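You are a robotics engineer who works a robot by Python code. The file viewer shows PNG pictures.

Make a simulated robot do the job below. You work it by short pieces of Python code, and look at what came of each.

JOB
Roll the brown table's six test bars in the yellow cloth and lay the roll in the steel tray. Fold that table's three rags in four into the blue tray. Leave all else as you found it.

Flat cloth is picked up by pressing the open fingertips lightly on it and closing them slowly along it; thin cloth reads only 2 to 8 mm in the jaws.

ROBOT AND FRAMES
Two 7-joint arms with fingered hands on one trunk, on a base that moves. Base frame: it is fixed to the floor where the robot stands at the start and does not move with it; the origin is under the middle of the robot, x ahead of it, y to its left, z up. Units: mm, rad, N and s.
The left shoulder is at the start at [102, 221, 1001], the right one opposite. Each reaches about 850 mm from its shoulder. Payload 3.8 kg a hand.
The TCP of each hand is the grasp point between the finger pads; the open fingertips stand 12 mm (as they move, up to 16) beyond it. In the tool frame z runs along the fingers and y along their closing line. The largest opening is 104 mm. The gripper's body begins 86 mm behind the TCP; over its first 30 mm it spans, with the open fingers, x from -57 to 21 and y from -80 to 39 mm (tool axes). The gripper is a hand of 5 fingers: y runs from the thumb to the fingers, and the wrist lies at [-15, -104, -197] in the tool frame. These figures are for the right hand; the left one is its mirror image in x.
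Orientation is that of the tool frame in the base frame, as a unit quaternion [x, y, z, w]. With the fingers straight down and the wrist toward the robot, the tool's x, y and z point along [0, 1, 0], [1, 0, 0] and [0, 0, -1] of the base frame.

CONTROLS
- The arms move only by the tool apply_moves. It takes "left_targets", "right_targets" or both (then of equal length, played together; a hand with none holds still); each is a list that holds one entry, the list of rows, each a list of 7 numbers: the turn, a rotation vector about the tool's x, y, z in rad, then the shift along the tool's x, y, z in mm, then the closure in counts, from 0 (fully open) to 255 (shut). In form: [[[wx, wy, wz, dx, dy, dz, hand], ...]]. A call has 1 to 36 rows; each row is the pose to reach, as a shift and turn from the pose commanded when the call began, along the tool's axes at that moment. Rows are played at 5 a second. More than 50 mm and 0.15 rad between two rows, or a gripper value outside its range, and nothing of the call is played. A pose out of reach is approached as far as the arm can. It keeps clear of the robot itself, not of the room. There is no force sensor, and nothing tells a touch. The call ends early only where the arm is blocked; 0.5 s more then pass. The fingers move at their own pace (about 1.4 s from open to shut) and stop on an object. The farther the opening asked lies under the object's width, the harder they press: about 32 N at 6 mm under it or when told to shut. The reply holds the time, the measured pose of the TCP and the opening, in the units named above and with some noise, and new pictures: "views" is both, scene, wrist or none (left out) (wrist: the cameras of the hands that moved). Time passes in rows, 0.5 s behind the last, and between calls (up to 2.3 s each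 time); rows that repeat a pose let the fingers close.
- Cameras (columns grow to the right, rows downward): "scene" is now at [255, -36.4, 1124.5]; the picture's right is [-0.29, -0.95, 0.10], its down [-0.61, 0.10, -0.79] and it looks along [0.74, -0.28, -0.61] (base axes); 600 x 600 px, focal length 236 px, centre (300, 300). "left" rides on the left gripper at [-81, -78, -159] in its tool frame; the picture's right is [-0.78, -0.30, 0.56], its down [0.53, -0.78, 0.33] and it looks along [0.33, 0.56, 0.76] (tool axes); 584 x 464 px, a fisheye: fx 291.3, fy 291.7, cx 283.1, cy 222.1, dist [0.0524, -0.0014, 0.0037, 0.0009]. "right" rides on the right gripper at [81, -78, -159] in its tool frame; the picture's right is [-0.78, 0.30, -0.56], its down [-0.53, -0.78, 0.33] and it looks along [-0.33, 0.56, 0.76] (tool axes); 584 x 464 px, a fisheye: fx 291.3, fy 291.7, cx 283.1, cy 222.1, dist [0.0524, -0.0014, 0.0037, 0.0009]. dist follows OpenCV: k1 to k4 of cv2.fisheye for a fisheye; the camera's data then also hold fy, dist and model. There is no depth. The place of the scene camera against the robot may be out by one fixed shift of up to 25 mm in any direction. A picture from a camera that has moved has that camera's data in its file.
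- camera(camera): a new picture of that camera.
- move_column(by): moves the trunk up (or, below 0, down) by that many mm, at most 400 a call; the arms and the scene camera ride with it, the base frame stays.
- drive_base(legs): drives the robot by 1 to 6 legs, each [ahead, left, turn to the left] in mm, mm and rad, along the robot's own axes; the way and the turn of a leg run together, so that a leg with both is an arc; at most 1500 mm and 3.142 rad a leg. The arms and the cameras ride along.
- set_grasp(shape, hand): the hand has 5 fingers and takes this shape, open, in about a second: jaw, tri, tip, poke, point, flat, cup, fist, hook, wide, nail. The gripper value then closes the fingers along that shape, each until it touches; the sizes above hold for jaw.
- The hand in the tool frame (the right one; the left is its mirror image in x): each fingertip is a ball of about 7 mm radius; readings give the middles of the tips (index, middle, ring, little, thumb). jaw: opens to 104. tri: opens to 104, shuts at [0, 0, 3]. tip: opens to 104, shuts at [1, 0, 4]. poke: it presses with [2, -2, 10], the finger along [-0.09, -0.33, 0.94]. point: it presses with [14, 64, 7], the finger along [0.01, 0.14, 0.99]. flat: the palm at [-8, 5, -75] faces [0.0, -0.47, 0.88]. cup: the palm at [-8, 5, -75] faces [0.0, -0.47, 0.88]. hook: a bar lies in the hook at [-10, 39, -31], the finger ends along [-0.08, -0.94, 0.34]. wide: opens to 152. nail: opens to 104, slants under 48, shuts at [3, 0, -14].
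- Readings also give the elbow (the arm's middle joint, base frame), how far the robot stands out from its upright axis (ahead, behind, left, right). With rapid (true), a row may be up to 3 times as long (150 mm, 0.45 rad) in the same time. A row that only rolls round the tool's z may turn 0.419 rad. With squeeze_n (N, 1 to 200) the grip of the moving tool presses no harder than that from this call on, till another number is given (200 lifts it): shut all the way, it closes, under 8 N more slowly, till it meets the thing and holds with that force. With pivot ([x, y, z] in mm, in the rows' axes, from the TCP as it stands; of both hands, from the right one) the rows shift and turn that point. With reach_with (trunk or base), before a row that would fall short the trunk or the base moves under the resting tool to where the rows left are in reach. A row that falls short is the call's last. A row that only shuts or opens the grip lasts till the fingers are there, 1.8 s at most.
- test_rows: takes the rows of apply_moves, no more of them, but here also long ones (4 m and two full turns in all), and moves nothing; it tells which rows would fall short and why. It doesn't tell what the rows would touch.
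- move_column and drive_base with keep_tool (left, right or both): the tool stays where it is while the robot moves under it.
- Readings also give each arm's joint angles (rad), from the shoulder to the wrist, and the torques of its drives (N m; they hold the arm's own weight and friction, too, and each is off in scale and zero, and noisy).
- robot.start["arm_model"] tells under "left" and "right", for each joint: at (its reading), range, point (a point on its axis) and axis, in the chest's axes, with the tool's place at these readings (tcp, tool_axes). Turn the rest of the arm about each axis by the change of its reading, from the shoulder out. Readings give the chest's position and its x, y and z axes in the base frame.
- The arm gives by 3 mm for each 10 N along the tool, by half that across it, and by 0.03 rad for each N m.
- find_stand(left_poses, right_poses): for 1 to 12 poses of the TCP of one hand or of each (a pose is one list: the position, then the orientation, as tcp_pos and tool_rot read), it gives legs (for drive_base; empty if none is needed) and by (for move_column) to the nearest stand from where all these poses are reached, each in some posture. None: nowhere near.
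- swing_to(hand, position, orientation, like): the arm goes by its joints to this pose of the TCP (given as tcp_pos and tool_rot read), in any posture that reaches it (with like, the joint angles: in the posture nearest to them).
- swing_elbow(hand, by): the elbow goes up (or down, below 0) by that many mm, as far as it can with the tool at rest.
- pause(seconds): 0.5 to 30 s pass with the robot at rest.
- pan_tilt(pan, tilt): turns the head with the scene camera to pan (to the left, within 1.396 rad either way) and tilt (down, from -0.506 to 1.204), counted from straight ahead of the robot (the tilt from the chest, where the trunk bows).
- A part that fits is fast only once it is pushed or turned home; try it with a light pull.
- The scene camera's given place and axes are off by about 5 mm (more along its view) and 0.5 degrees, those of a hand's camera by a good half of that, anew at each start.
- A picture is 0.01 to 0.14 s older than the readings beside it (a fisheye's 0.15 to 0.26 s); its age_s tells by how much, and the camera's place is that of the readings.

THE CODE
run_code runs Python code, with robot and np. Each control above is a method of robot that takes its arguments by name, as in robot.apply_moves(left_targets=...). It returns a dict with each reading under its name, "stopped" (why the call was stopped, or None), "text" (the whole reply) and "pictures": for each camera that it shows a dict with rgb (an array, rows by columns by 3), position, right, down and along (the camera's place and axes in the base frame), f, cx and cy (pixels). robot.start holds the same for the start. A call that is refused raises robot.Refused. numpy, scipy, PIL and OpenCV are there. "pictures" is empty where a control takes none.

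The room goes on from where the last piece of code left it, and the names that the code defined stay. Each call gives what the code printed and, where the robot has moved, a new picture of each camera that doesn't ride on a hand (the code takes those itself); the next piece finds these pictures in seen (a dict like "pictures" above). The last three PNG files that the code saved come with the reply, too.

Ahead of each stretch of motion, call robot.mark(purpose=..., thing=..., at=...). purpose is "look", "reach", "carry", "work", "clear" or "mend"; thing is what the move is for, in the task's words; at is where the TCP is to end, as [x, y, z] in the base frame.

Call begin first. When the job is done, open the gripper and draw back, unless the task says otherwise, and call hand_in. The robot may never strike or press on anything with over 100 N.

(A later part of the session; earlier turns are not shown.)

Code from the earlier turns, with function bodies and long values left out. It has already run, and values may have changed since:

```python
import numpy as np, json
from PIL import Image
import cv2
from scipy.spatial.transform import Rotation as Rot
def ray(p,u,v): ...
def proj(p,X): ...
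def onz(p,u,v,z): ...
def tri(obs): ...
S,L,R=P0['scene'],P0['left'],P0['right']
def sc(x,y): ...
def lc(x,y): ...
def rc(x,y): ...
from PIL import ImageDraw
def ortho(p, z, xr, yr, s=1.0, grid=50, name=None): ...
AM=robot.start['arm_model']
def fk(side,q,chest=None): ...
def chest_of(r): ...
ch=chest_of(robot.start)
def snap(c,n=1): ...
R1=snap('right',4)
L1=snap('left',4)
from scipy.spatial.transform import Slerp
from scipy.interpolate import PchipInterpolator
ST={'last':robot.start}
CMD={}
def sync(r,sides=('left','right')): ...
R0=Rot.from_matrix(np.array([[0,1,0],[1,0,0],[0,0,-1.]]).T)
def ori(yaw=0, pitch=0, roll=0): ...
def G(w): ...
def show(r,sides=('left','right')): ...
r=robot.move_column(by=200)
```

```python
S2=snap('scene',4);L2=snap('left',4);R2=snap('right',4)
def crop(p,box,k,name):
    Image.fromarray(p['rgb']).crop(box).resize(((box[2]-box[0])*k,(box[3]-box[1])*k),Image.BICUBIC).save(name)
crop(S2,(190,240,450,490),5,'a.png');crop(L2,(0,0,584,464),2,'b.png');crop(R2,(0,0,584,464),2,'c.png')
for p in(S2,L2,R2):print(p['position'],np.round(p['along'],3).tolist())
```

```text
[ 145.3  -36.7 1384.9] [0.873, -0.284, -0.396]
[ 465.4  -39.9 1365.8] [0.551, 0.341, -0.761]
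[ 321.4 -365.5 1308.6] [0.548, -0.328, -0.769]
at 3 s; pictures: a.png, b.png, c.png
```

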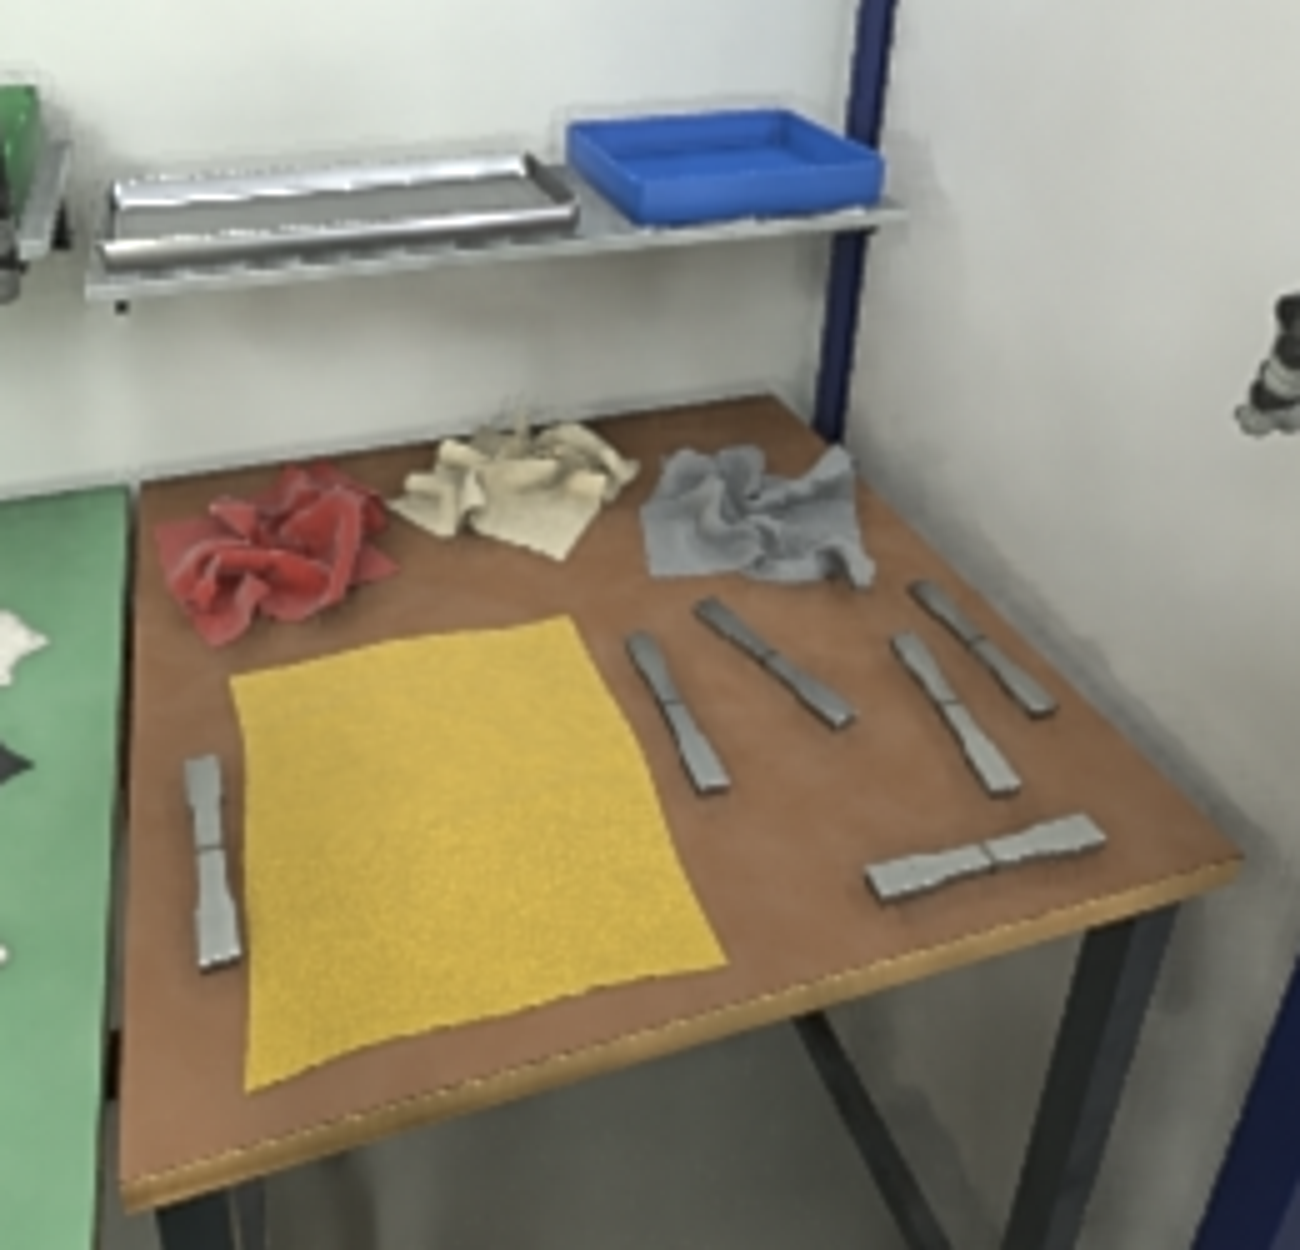

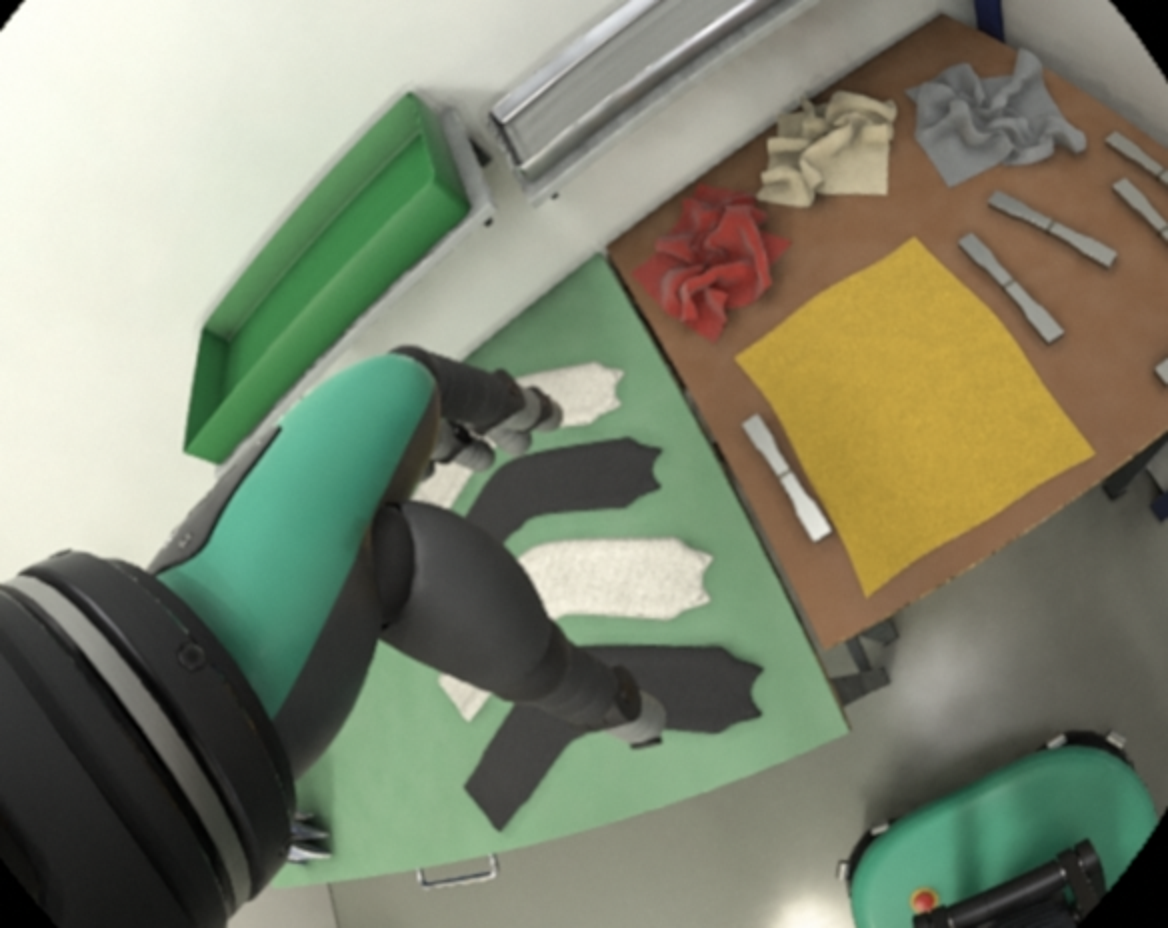

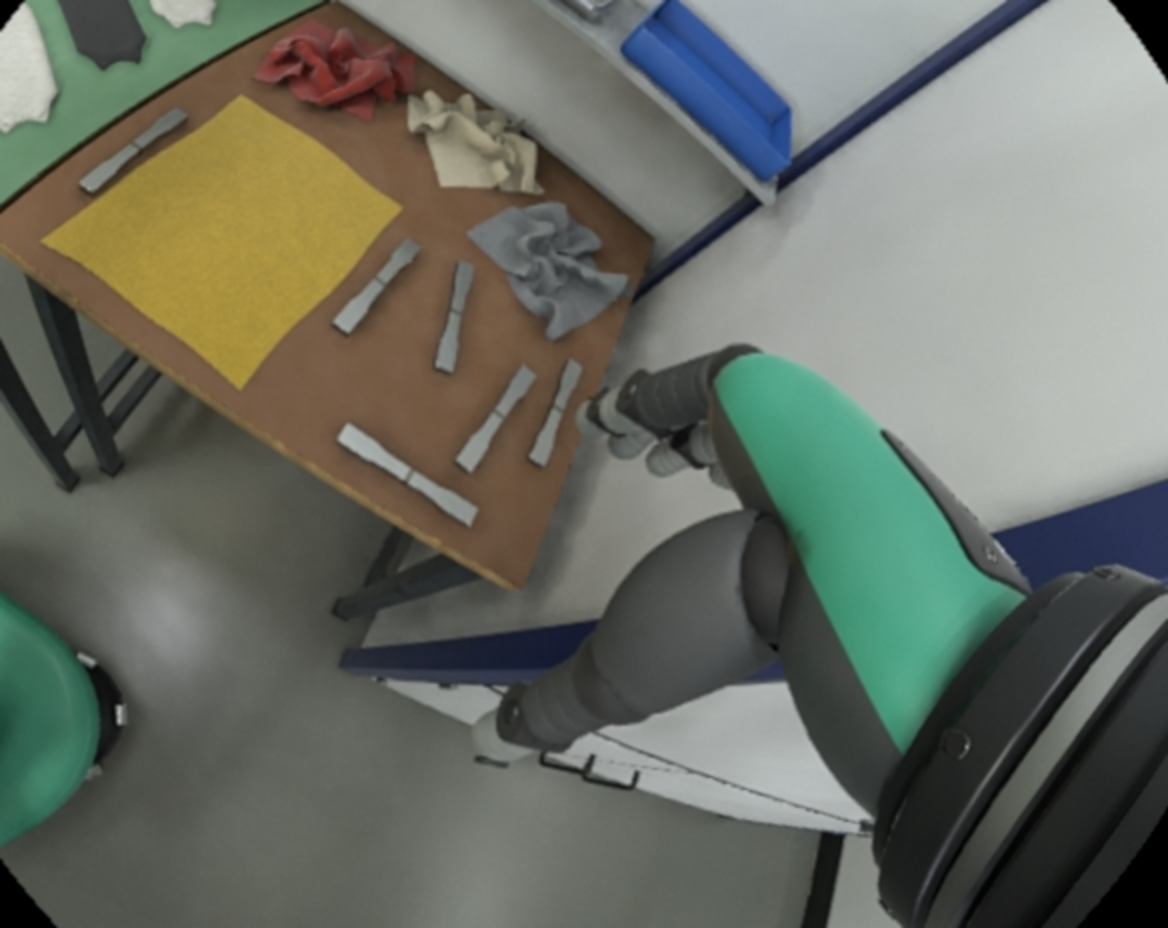

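```python
from scipy.optimize import least_squares
def patch(p,c,half=30,s=2):
    xs=c[0]+np.arange(half,-half-1e-6,-1/s); ys=c[1]+np.arange(half,-half-1e-6,-1/s)
    X,Y=np.meshgrid(xs,ys,indexing='ij')
    uv=np.nan_to_num(proj(p,np.stack([X,Y,np.full_like(X,c[2])],-1)),nan=-10).astype(np.float32)
    return cv2.remap(p['rgb'],uv[...,0],uv[...,1],cv2.INTER_CUBIC)
F={'NL':(540,-15,802),'NR':(538,-267,802),'FR':(840,-274,802),'FL':(842,-23,802),'grayc':(878,-357,802),'creamc':(915,-292,802),
'b1':(690,-3,807),'b2':(730,-314,807),'b3':(750,-402,807),'b4':(675,-504,807),'b5':(725,-561,807),'b6':(556,-452,807),'tNL':(513,41,800),'tNR':(513,-597,800)}
views={'S':S,'L':L1,'R':R1,'S2':S2,'L2':L2,'R2':R2}
rows=[]
for vn,p in views.items():
    row=[]
    for k,c in F.items():
        im=patch(p,c,25,2).copy(); im[50,:]=(0,255,255); im[:,50]=(0,255,255); row.append(im)
    rows.append(np.hstack(row))
Image.fromarray(np.vstack(rows)).save('a.png')
```

```text
at 3 s; pictures: a.png
```

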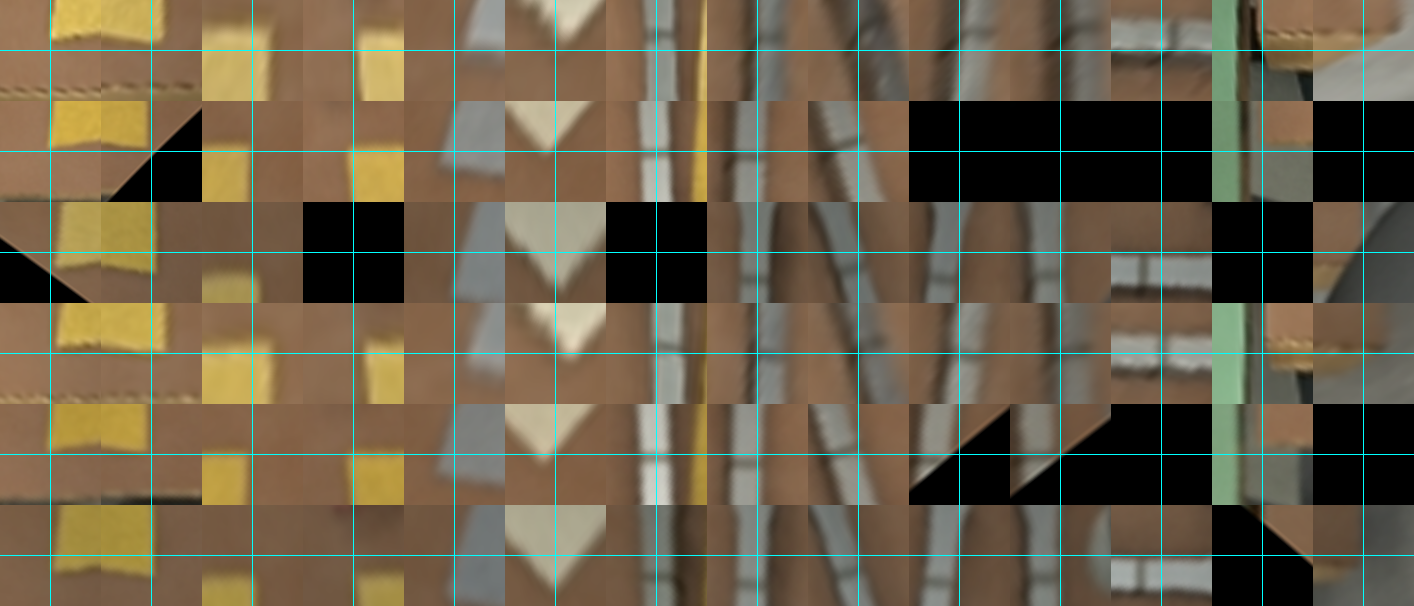

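```python
def feat(im):
    lab=cv2.cvtColor(im,cv2.COLOR_RGB2LAB).astype(np.float32)
    lab=cv2.GaussianBlur(lab,(0,0),1.2)
    return lab*np.array([0.7,1.5,1.0],np.float32)
def match(pref,cref,p,c,half=14,search=22,s=3):
    t=feat(patch(pref,cref,half,s)); I=patch(p,c,half+search,s)
    res=cv2.matchTemplate(feat(I),t,cv2.TM_CCOEFF_NORMED)
    _,mx,_,(u,v)=cv2.minMaxLoc(res)
    X=np.array([c[0]+search-v/s,c[1]+search-u/s,c[2]])
    return X,mx
ref={'NL':('L2',49,47),'NR':('L2',46,47),'FR':('L2',45,49),'FL':('L2',44,48),'grayc':('L2',34,68),'creamc':('L2',38,58),'b1':('L2',49,53),'b2':('R2',45,73),'b3':('R2',46,72),'b4':('R2',30,68),'b5':('R2',33,75),'b6':('R2',30,71)}
OBS=[];rows={vn:[] for vn in views}
for k,(vn0,u,v) in ref.items():
    c=np.array(F[k],float); cr=c+np.array([(50-v)/2,(50-u)/2,0])
    for vn,p in views.items():
        X,mx=match(views[vn0],cr,p,c)
        uv=proj(p,X); ok=(12<uv[0]<p['rgb'].shape[1]-12 and 12<uv[1]<p['rgb'].shape[0]-12 and mx>0.6)
        im=patch(p,X,15,3).copy()
        if ok: OBS.append((vn,k,uv)); im[45,:]=(0,255,255); im[:,45]=(0,255,255)
        rows[vn].append(im)
Image.fromarray(np.vstack([np.hstack(v) for v in rows.values()])).save('a.png')
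```

```text
at 3 s; pictures: a.png
```

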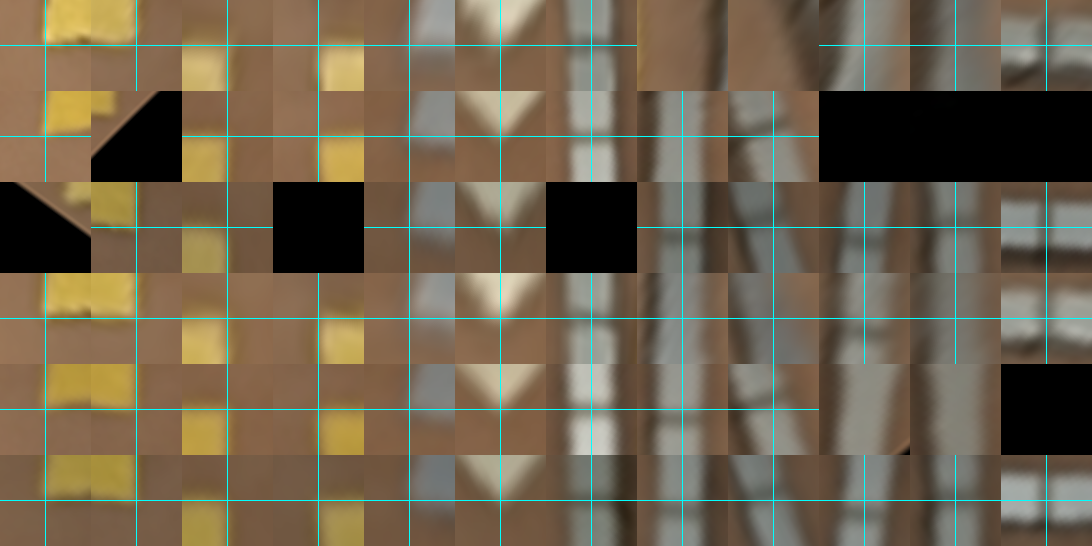

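```python
CAL={'scene':np.zeros(6),'left':np.zeros(6),'right':np.zeros(6)}
def corr(p,c,cal=None):
    x=CAL[c] if cal is None else cal
    raw=p.get('raw',p)
    M=np.array([raw['right'],raw['down'],raw['along']],float).T
    M2=M@Rot.from_rotvec(x[:3]).as_matrix()
    q=dict(p); q['raw']={k:raw[k] for k in('right','down','along','position')}; q['cam']=c
    q['right'],q['down'],q['along']=M2.T
    q['position']=np.array(raw['position'])+M@x[3:6]+(x[6:9] if len(x)>6 else 0)
    return q
camof={'S':'scene','S2':'scene','L':'left','L2':'left','R':'right','R2':'right'}
use=[o for o in OBS if o[1] in('NL','NR','FR','FL','grayc','creamc','b6')]
def BA(use,views,camof,F,dz,z0=801,zsig=10,verbose=True):
    keys=sorted({o[1] for o in use}); vns=sorted({o[0] for o in use})
    def unpack(x):
        cal={'scene':x[0:9],'left':x[9:15],'right':x[15:21]}; z=x[21]
        P={k:x[22+3*i:25+3*i] for i,k in enumerate(keys)}
        o=22+3*len(keys); V={v:x[o+6*i:o+6*i+6] for i,v in enumerate(vns)}
        return cal,z,P,V
    def res(x,parts=False):
        cal,z,P,V=unpack(x); out=[]
        cams={v:corr(views[v],camof[v],cal[camof[v]]+np.r_[V[v],np.zeros(len(cal[camof[v]])-6)]) for v in vns}
        for vn,k,uv in use: out+=list((proj(cams[vn],P[k])-uv)/0.5)
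        if parts: return np.array(out).reshape(-1,2)*0.5
        out+=list(cal['scene']/np.array([.009]*3+[4,4,6]+[12]*3))
        for c in('left','right'): out+=list(cal[c]/np.array([.005]*3+[2.5,2.5,3.5]))
        for v in vns: out+=list(V[v]/np.array([.002]*3+[1.5]*3))
        for k in keys:
            if k in dz: out.append((P[k][2]-z-dz[k])/0.7)
        out.append((z-z0)/zsig)
        return np.array(out)
    x0=np.r_[np.zeros(21),z0,np.concatenate([F[k] for k in keys]),np.zeros(6*len(vns))]
    s=least_squares(res,x0,x_scale='jac',loss='soft_l1',f_scale=2)
    cal,z,P,V=unpack(s.x)
    cov=np.linalg.inv(s.jac.T@s.jac)
    if verbose:
        for c in cal: print(c,np.round(cal[c][:3],4).tolist(),cal[c][3:])
        print('z',z,'+-',cov[21,21]**.5,'rms px',np.sqrt((res(s.x,True)**2).mean()))
        for k in P: print(k,P[k])
    return cal,z,P,V
dz={'NL':1,'NR':1,'FR':1,'FL':1,'grayc':1,'creamc':1,'b6':6}
cal,zt,PP,V=BA(use,views,camof,F,dz); CAL.update(cal)
A=np.hstack([np.array(ortho(corr(R2,'right'),zt+6,(480,1120),(-640,60),1.1)),np.array(ortho(corr(L2,'left'),zt+6,(480,1120),(-640,60),1.1))])
Image.fromarray(A).save('a.png')
ortho(corr(S2,'scene'),1100,(850,1200),(-700,100),1.6,name='b.png')
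```

```text
scene [0.0028, -0.0092, 0.0043] [ 0.4  0.9  0.3 -3.1 -3.1 -8.9]
left [0.0005, 0.0034, 0.0051] [ 0.9  1.6 -2.6]
right [0.0021, 0.001, 0.0003] [ 0.6 -2.4  1.4]
z 799.6234785057476 +- 3.9483381782605096 rms px 0.1316063829091916
FL [839.6 -23.  800.7]
FR [ 836.3 -275.3  800.8]
NL [536.8 -15.9 800.6]
NR [ 533.9 -267.5  800.3]
b6 [ 551.1 -442.7  805.9]
creamc [ 906.8 -290.5  800.5]
grayc [ 864.9 -353.7  800.5]
at 3 s; pictures: a.png, b.png
```

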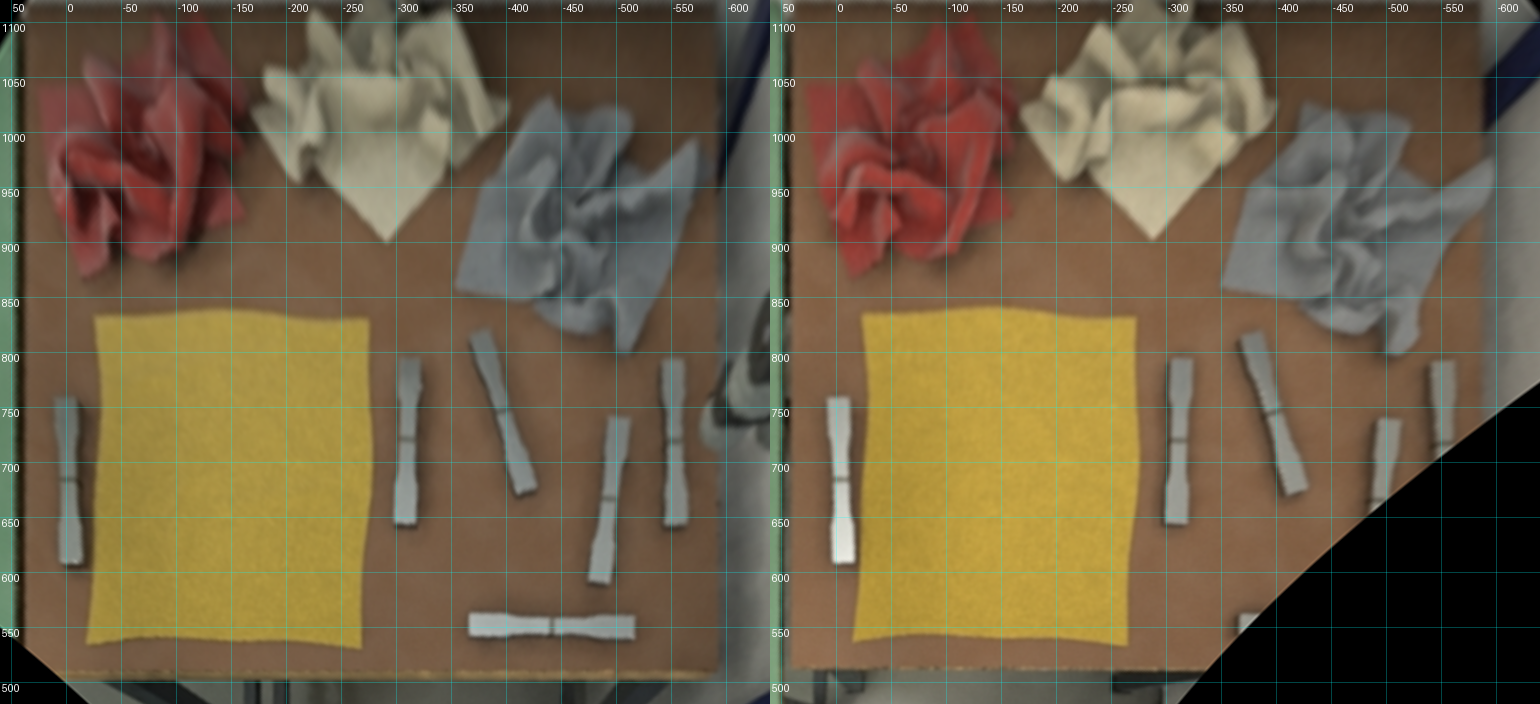

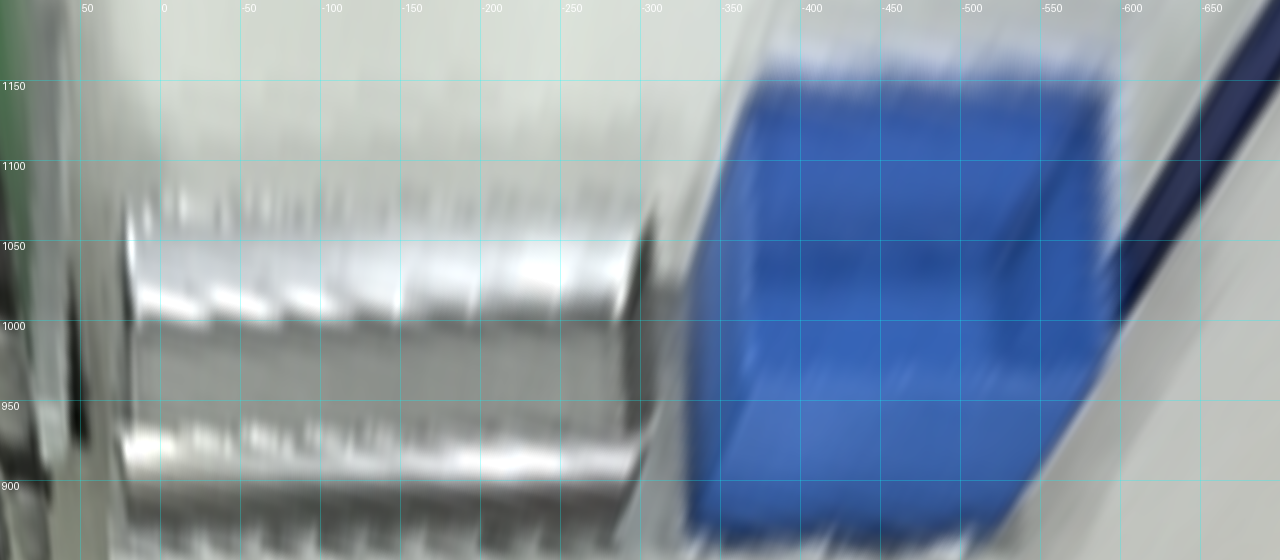

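```python
def plan(side,wps,v=200.,w=0.65,smooth=True):
    # wps: list of dict(p,R,g,v,hold,n). returns list of (p,R,g) at 5 Hz
    p,Rr,g=CMD[side]; out=[]
    for wp in wps:
        p1=np.array(wp.get('p',p),float);R1_=wp.get('R',Rr);g1=wp.get('g',g)
        ang=(Rr.inv()*R1_).magnitude()
        n=wp.get('n') or int(max(1,np.ceil(np.linalg.norm(p1-p)/(wp.get('v',v)/5)-1e-6),np.ceil(ang/(wp.get('w',w)/5)-1e-6)))
        rv=(Rr.inv()*R1_).as_rotvec()
        for i in range(1,n+1):
            t=i/n; out.append((p+(p1-p)*t,Rr*Rot.from_rotvec(rv*t),g+(g1-g)*t))
        p,Rr,g=p1,R1_,g1
        for i in range(wp.get('hold',0)): out.append((p,Rr,g))
    return out
def flow(side,wps,v=200.,w=0.65,n=None,start=None,ease=True):
    # one smooth curve through waypoints (p,R,g)
    p,Rr,g=start or CMD[side]; P=[p];RR=[Rr];GG=[g]
    for wp in wps:
        P.append(np.array(wp.get('p',P[-1]),float));RR.append(wp.get('R',RR[-1]));GG.append(wp.get('g',GG[-1]))
    T=[0]
    for i,wp in enumerate(wps):
        T.append(T[-1]+max(wp.get('t',0.05),np.linalg.norm(P[i+1]-P[i])/wp.get('v',v),(RR[i].inv()*RR[i+1]).magnitude()/w))
    T=np.array(T); fp=PchipInterpolator(T,np.array(P)); fr=Slerp(T,Rot.concatenate(RR))
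    N=n or int(np.ceil(T[-1]*5))
    while True:
        ts=np.linspace(0,T[-1],N+1); ts[-1]=T[-1]
        pp=fp(ts); rr=fr(ts)
        if np.linalg.norm(np.diff(pp,axis=0),axis=1).max()<49 and (rr[:-1].inv()*rr[1:]).magnitude().max()<0.147: break
        N+=1
    return [(pp[i],rr[i],float(np.interp(ts[i],T,GG))) for i in range(1,N+1)]
def rows_of(side,path):
    p0,Rr,_=CMD[side]
    return [[float(x) for x in np.r_[(Rr.inv()*R_).as_rotvec(),Rr.inv().apply(p-p0),np.clip(g,0,255)]] for p,R_,g in path]
def play(left=None,right=None,views='none',quiet=False,**kw):
    paths={k:list(v) for k,v in(('left',left),('right',right)) if v}
    N=max(len(v) for v in paths.values())
    for v in paths.values(): v+= [v[-1]]*(N-len(v))
    nch=int(np.ceil(N/36)); sz=int(np.ceil(N/nch))
    for i in range(0,N,sz):
        args={sd+'_targets':[rows_of(sd,v[i:i+sz])] for sd,v in paths.items()}
        r=robot.apply_moves(**args,views=views if i+sz>=N else 'none',**kw)
        for sd,v in paths.items(): CMD[sd]=list(v[i:i+sz][-1])
        ST['last']=r
        if r['stopped']:
            print('STOPPED',r['stopped']); show(r,tuple(paths)); sync(r,tuple(paths)); raise RuntimeError('stopped')
    if not quiet: show(r,tuple(paths))
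    return r
def test(left=None,right=None):
    out=[]
    for sd,v in(('left',left),('right',right)):
        if v:
            v=v if len(v)<=36 else [v[int(i)] for i in np.linspace(0,len(v)-1,36)]
            r=robot.test_rows(**{sd+'_targets':[rows_of(sd,v)]}); print(sd,r['text']); out.append(r)
    return out
def cam(c,n=2): return corr(snap(c,n),c)
def ik(side,p,R_,chest,q0,swivel=None):
    lo,hi=np.array(AM[side]['range']).T; q=np.array(q0,float); Rt=R_.as_matrix()
    for it in range(60):
        t,T,pts,axs=fk(side,q,chest)
        e=np.r_[(p-t),300*Rot.from_matrix(Rt@np.linalg.inv(T)).as_rotvec()]
        if np.linalg.norm(e)<0.2: break
        J=np.vstack([np.cross(axs,t-pts).T,300*axs.T])
        free=np.ones(7,bool)
        for _ in range(3):
            Jf=J*free; dq=Jf.T@np.linalg.solve(Jf@Jf.T+100*np.eye(6),e)
            bad=((q+dq<lo)&(q<=lo+1e-6))|((q+dq>hi)&(q>=hi-1e-6))
            if not bad.any(): break
            free&=~bad
        dq*=min(1,0.2/np.abs(dq).max()); q=np.clip(q+dq,lo,hi)
    return q,np.linalg.norm(e),pts
def sim(side,path,chest=None,q0=None,every=0):
    chest=chest or chest_of(ST['last']); q=q0 if q0 is not None else ST['last'][side+'_joint angles']; worst=0; ey=[]
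    for i,(p,R_,g) in enumerate(path):
        q,e,pts=ik(side,p,R_,chest,q); worst=max(worst,e); ey.append(pts[3])
        if every and i%every==0: print(i,p,'elbow',pts[3],np.round(q,2).tolist(),round(e,1))
    ey=np.array(ey); print(side,'end elbow',pts[3],'wrist',pts[5],'q',np.round(q,2).tolist(),'worst',round(worst,1),'min-y elbow',ey[ey[:,1].argmin()])
    return q
BASE=np.array([220,-135,0.])
pl=flow('left',[dict(p=np.array([684,-2,930])-BASE,R=ori(-88),g=G(40))])
pr=flow('right',[dict(p=np.array([720,-310,930])-BASE,R=ori(-92),g=G(40))])
print(len(pl),len(pr)); t=test(pl,pr); print(t[0].keys())
ql=sim('left',pl);qr=sim('right',pr)
```

```text
12 13
left every row is in reach
left fingertips at the last pose, as now bent (base frame): [[460.0, 74.0, 929.0], [477.0, 74.0, 928.0], [494.0, 73.0, 932.0], [509.0, 77.0, 951.0], [462.0, 191.0, 929.0]]
right every row is in reach
right fingertips at the last pose, as now bent (base frame): [[504.0, -233.0, 929.0], [487.0, -233.0, 928.0], [470.0, -232.0, 932.0], [455.0, -230.0, 951.0], [503.0, -116.0, 930.0]]
dict_keys(['stopped', 'text', 'every row is in reach', 'left fingertips at the last pose, as now bent (base frame)', 'pictures'])
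left end elbow [ 195.   396.4 1058.6] wrist [ 475.4  237.9 1127.2] q [0.75, 0.7, -0.65, 1.69, 1.46, -1.44, -0.91] worst 0.0 min-y elbow [ 308.1  293.3 1168.3]
right end elbow [ 295.7 -333.  1172.7] wrist [ 488.7  -70.1 1127.3] q [1.44, 0.49, -1.59, 1.51, 1.08, -2.01, 2.58] worst 0.2 min-y elbow [  81.2 -484.6 1107. ]
at 3 s; pictures: scene
```

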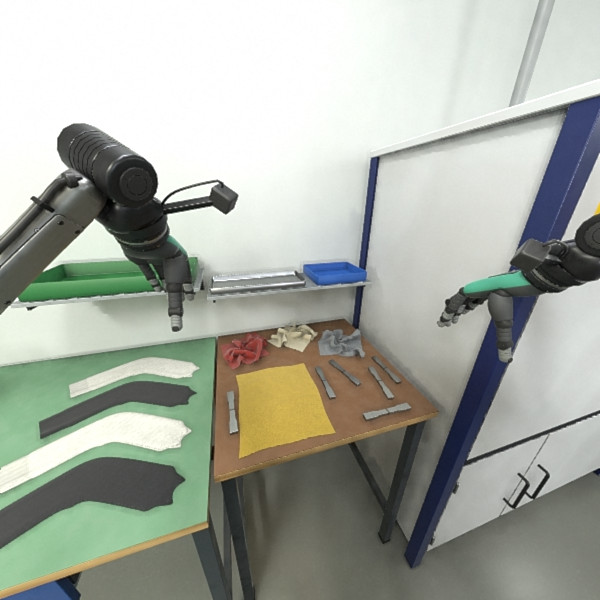

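```python
ZT=800.
robot.mark(purpose='reach',thing='test bar',at=[551,-441,860])
r=robot.set_grasp(shape='tri',hand='right'); print(r['right_fingertips'])
r=robot.set_grasp(shape='tri',hand='left'); print(r['left_fingertips'])
pr=flow('right',[dict(p=[520,-442,960],R=ori(0),g=G(50)),dict(p=[551,-441,860],R=ori(0),g=G(36))])
pl=flow('left',[dict(p=np.array([684,-2,910])-BASE,R=ori(-88),g=G(36))])
test(pl,pr); sim('right',pr)
r=play(pl,pr); print(r['left_fingertips'],r['right_fingertips'],r['right_joint torques'])
R3=cam('right',3)
crop(R3,(0,0,584,464),2,'a.png'); ortho(R3,806,(500,640),(-550,-330),5,10,name='b.png')
```

```text
[[7.2, 58.3, 2.9], [-9.4, 59.2, 3.9], [-25.4, -6.7, -51.8], [-37.1, -9.1, -55.9], [0.3, -58.2, 2.0]]
[[-8.5, 57.8, 2.7], [8.8, 58.3, 4.2], [24.6, -6.8, -53.6], [37.3, -8.5, -56.1], [-0.2, -58.9, 1.7]]
left every row is in reach
left fingertips at the last pose, as now bent (base frame): [[458.0, 74.0, 909.0], [475.0, 74.0, 908.0], [489.0, 140.0, 965.0], [501.0, 143.0, 968.0], [462.0, 191.0, 909.0]]
right every row is in reach
right fingertips at the last pose, as now bent (base frame): [[609.0, -433.0, 860.0], [610.0, -450.0, 859.0], [543.0, -466.0, 917.0], [543.0, -477.0, 923.0], [491.0, -441.0, 860.0]]
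right end elbow [ 119.6 -424.2 1033.9] wrist [ 446.5 -456.  1057.3] q [0.37, 0.78, -0.09, 1.43, 0.8, -1.06, -0.04] worst 0.0 min-y elbow [  76.1 -481.7 1098.8]
t 7.8 stopped None base [-2.6, 1.5, -0.002] chest [-11.0, -0.3, 1229.5] out [610.0, 320.0, 480.0, 510.0]
  left [464.1 131.7 910.5] err [ 0.1 -1.3  0.5] [-0.006, 0.004, 0.005] w 34.4 elbow [192.0, 400.0, 1061.1] q [0.747, 0.724, -0.714, 1.663, 1.48, -1.372, -0.949]
  right [ 551.2 -440.5  862.1] err [0.2 0.5 2.1] [-0.004, -0.004, -0.001] w 34.0 elbow [119.1, -423.9, 1035.0] q [0.365, 0.777, -0.091, 1.435, 0.796, -1.059, -0.038]
[[-8.7, 22.0, 3.7], [9.5, 22.4, 3.2], [24.7, -7.0, -56.3], [37.5, -8.7, -62.1], [-0.2, -23.1, 1.9]] [[8.7, 24.8, 4.3], [-8.4, 25.0, 3.7], [-24.5, -8.8, -55.5], [-36.4, -8.0, -60.7], [0.2, -25.1, 3.1]] [11.49, 8.79, 6.34, 5.44, 0.06, 0.7, 0.11]
at 8 s; pictures: scene, a.png, b.png
```

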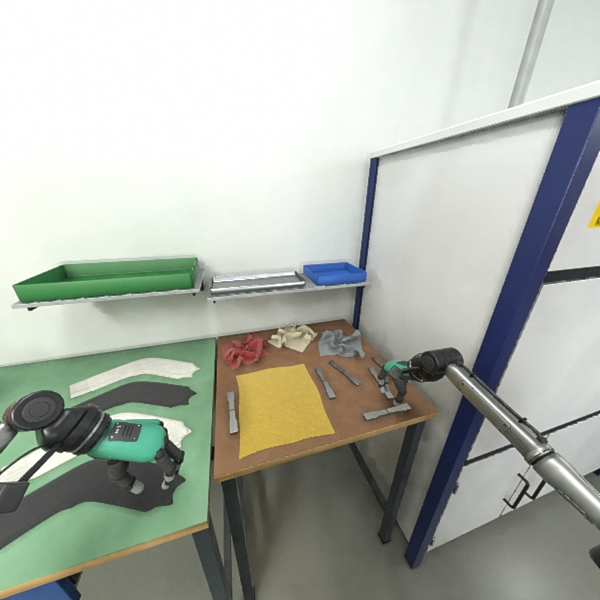

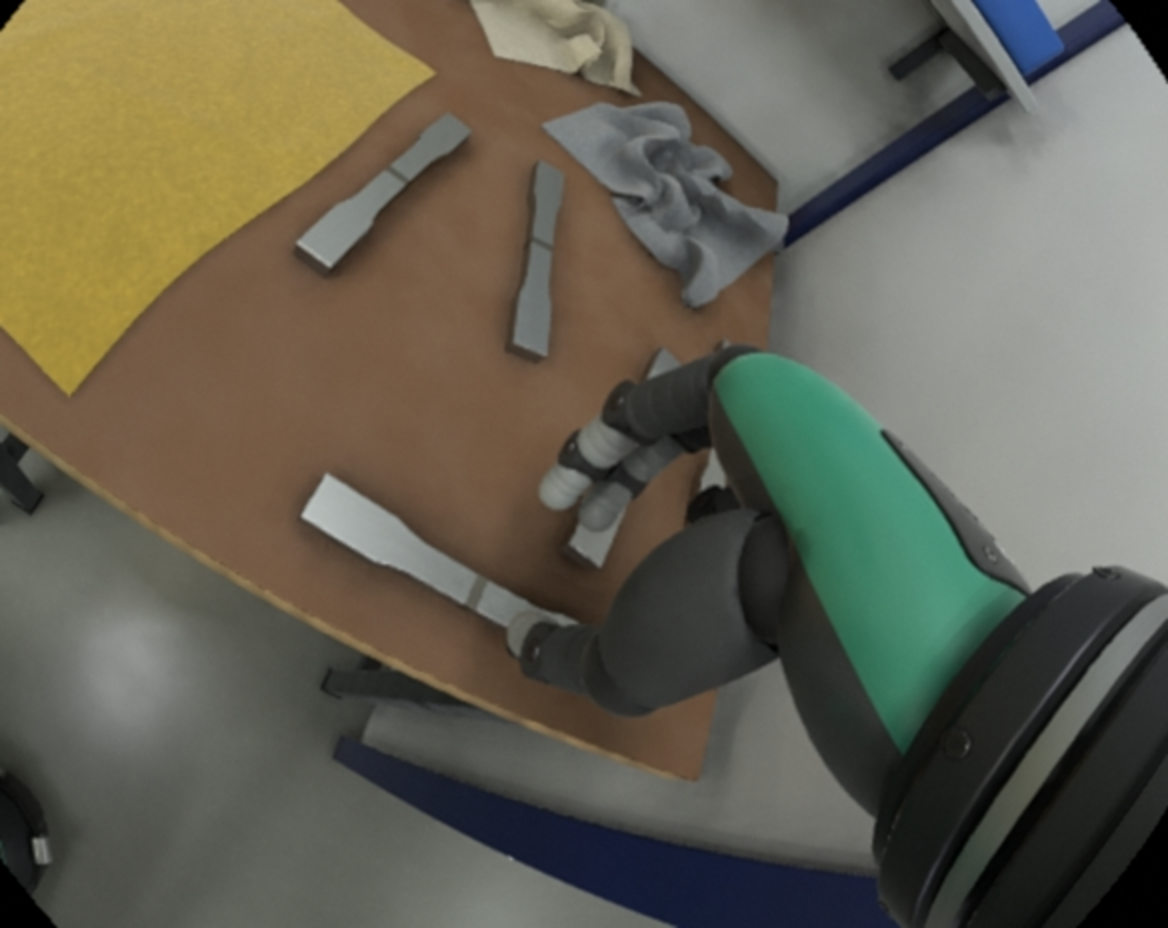

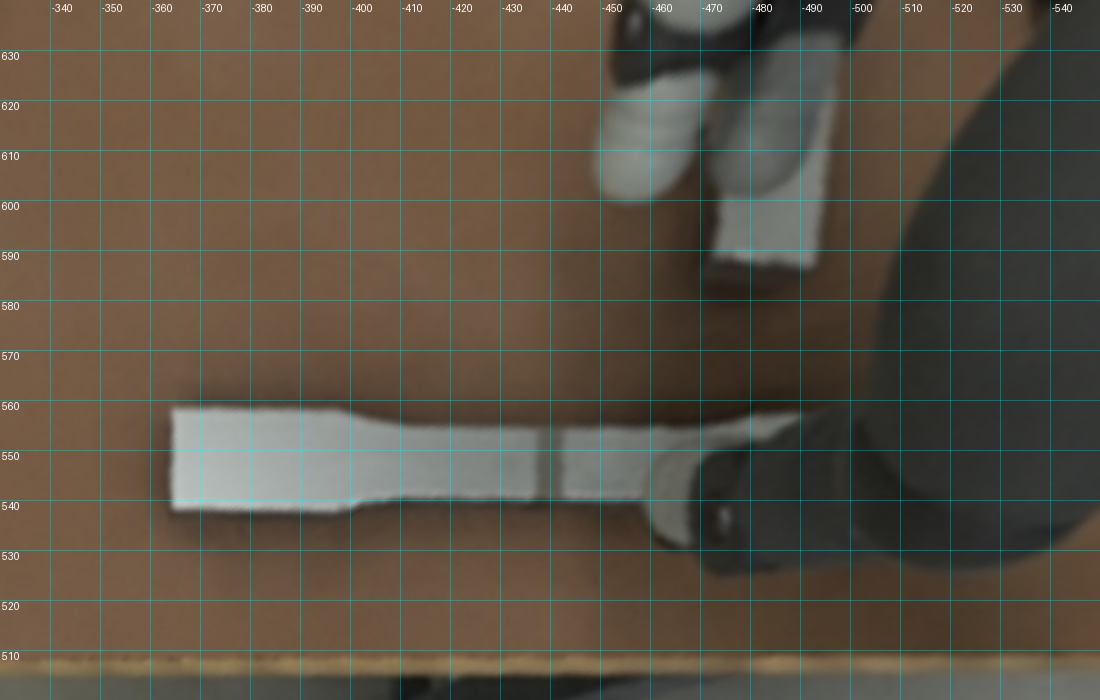

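```python
def tips(r,side):
    return np.array(r[side+'_tcp_pos'])+Rot.from_quat(r[side+'_tool_rot']).apply(np.array(r[side+'_fingertips']))
def overlay(p,pts,box,k,name=None,rad=7):
    I=Image.fromarray(p['rgb']).crop(box).resize(((box[2]-box[0])*k,(box[3]-box[1])*k),Image.BICUBIC); d=ImageDraw.Draw(I)
    for X in pts:
        u,v=proj(p,X); rr=rad*p['f']/np.linalg.norm(X-p['position'])*k
        u=(u+0.5-box[0])*k; v=(v+0.5-box[1])*k
        d.ellipse([u-rr,v-rr,u+rr,v+rr],outline=(255,0,0))
    if name: I.save(name)
    return I
T=tips(r,'right')[[0,1,4]]
overlay(R3,T,(230,200,350,350),8,'a.png')
L3=cam('left',3)
overlay(L3,tips(r,'left')[[0,1,4]],(220,200,340,350),8,'b.png')
crop(R3,(135,95,295,195),8,'c.png')
```

```text
at 8 s; pictures: a.png, b.png, c.png
```

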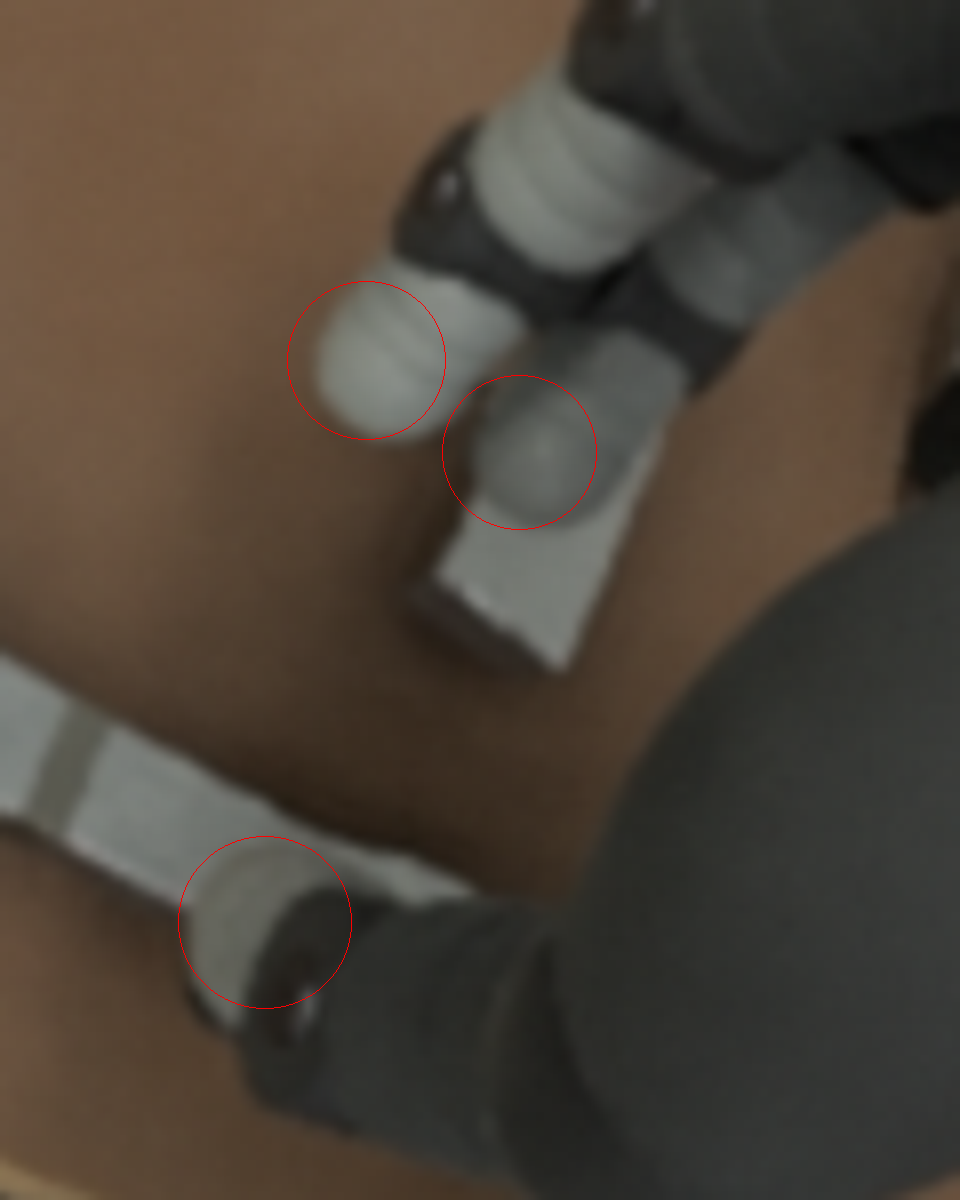

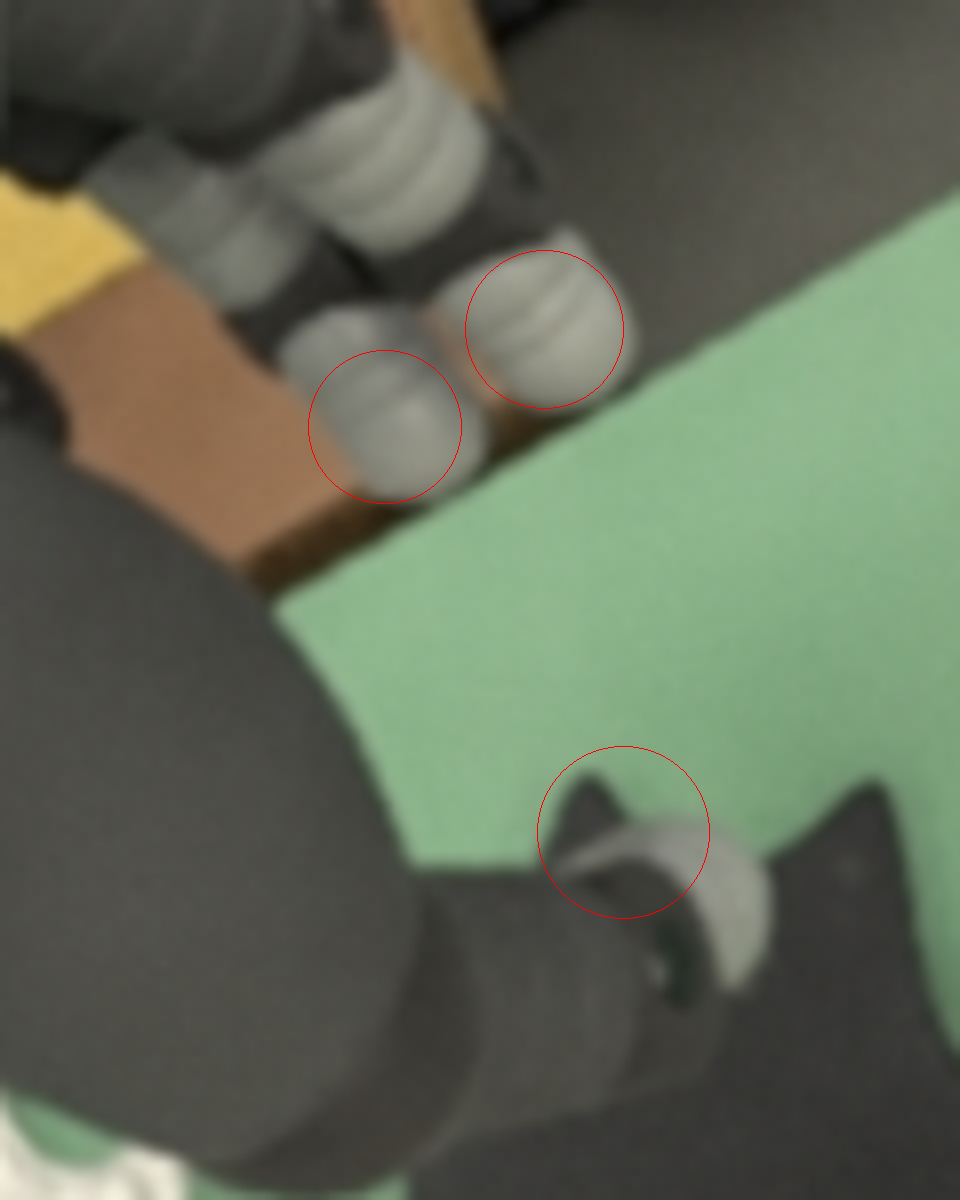

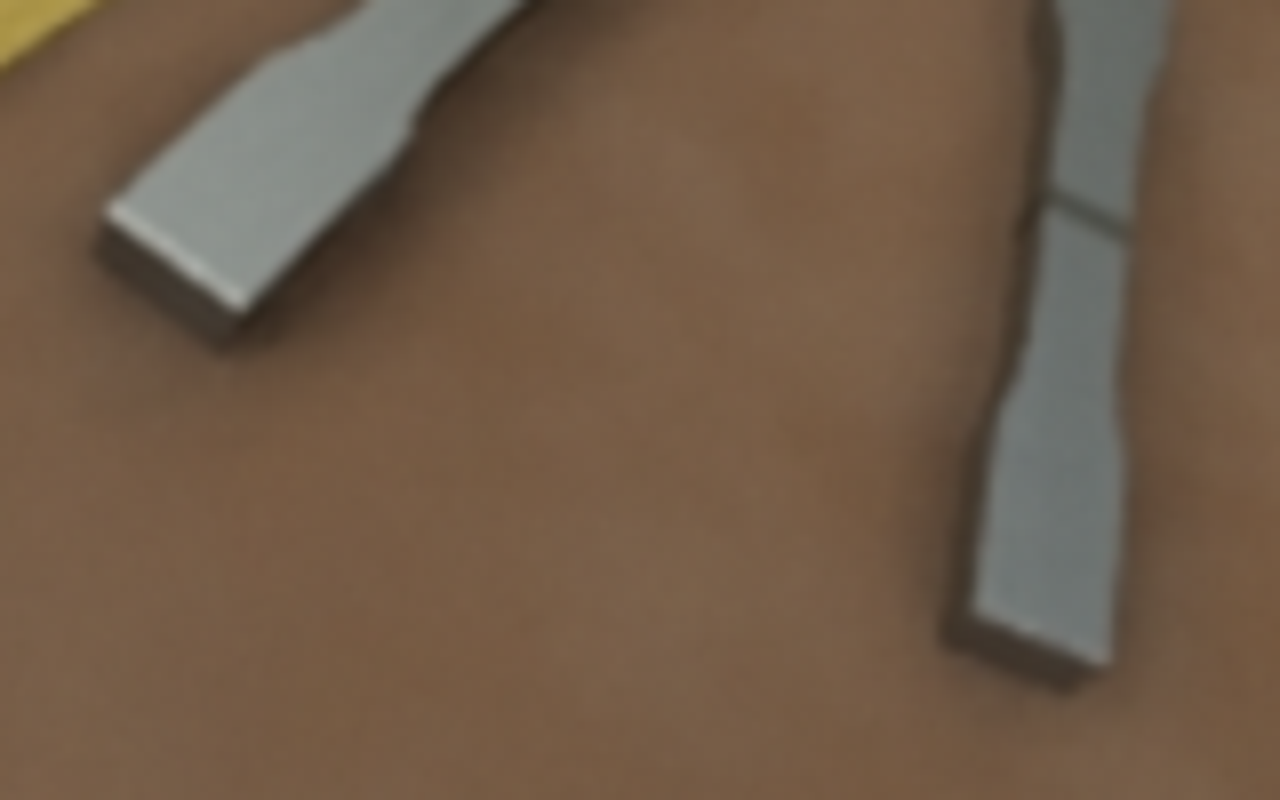

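```python
sync(r)
robot.mark(purpose='reach',thing='test bar',at=[547,-439,811])
r=play(right=plan('right',[dict(p=[547.3,-439.3,822],R=ori(-0.7),g=G(36),v=100),dict(p=[547.3,-439.3,809.5],v=25)]))
print(r['right_fingertips'],r['left_fingertips'],r['right_joint torques'],tips(r,'right'))
R4=cam('right',2); overlay(R4,tips(r,'right')[[0,1,4]],(150,170,400,400),5,'a.png')
```

```text
t 9.4 stopped None base [-2.6, 1.5, -0.002] chest [-10.8, -0.2, 1229.5] out [610.0, 320.0, 480.0, 510.0]
  right [ 547.4 -439.   809.3] err [ 0.1  0.3 -0.2] [-0.004, 0.007, 0.005] w 34.0 elbow [114.9, -412.0, 1020.9] q [0.33, 0.723, -0.11, 1.346, 0.77, -0.942, -0.065]
[[8.7, 24.8, 4.3], [-8.4, 25.0, 3.7], [-24.5, -8.8, -55.5], [-36.4, -8.0, -60.7], [0.2, -25.1, 3.1]] [[-8.2, 25.5, 4.1], [8.7, 25.7, 3.8], [25.3, -7.2, -55.2], [37.1, -9.0, -62.6], [0.7, -26.1, 3.0]] [10.83, 8.61, 6.17, 5.88, 0.05, 0.78, 0.14] [[ 572.4 -430.7  805.2]
 [ 572.3 -447.8  805.6]
 [ 537.9 -463.7  864.6]
 [ 538.5 -475.7  869.7]
 [ 522.3 -438.4  806.1]]
at 9 s; pictures: scene, a.png
```

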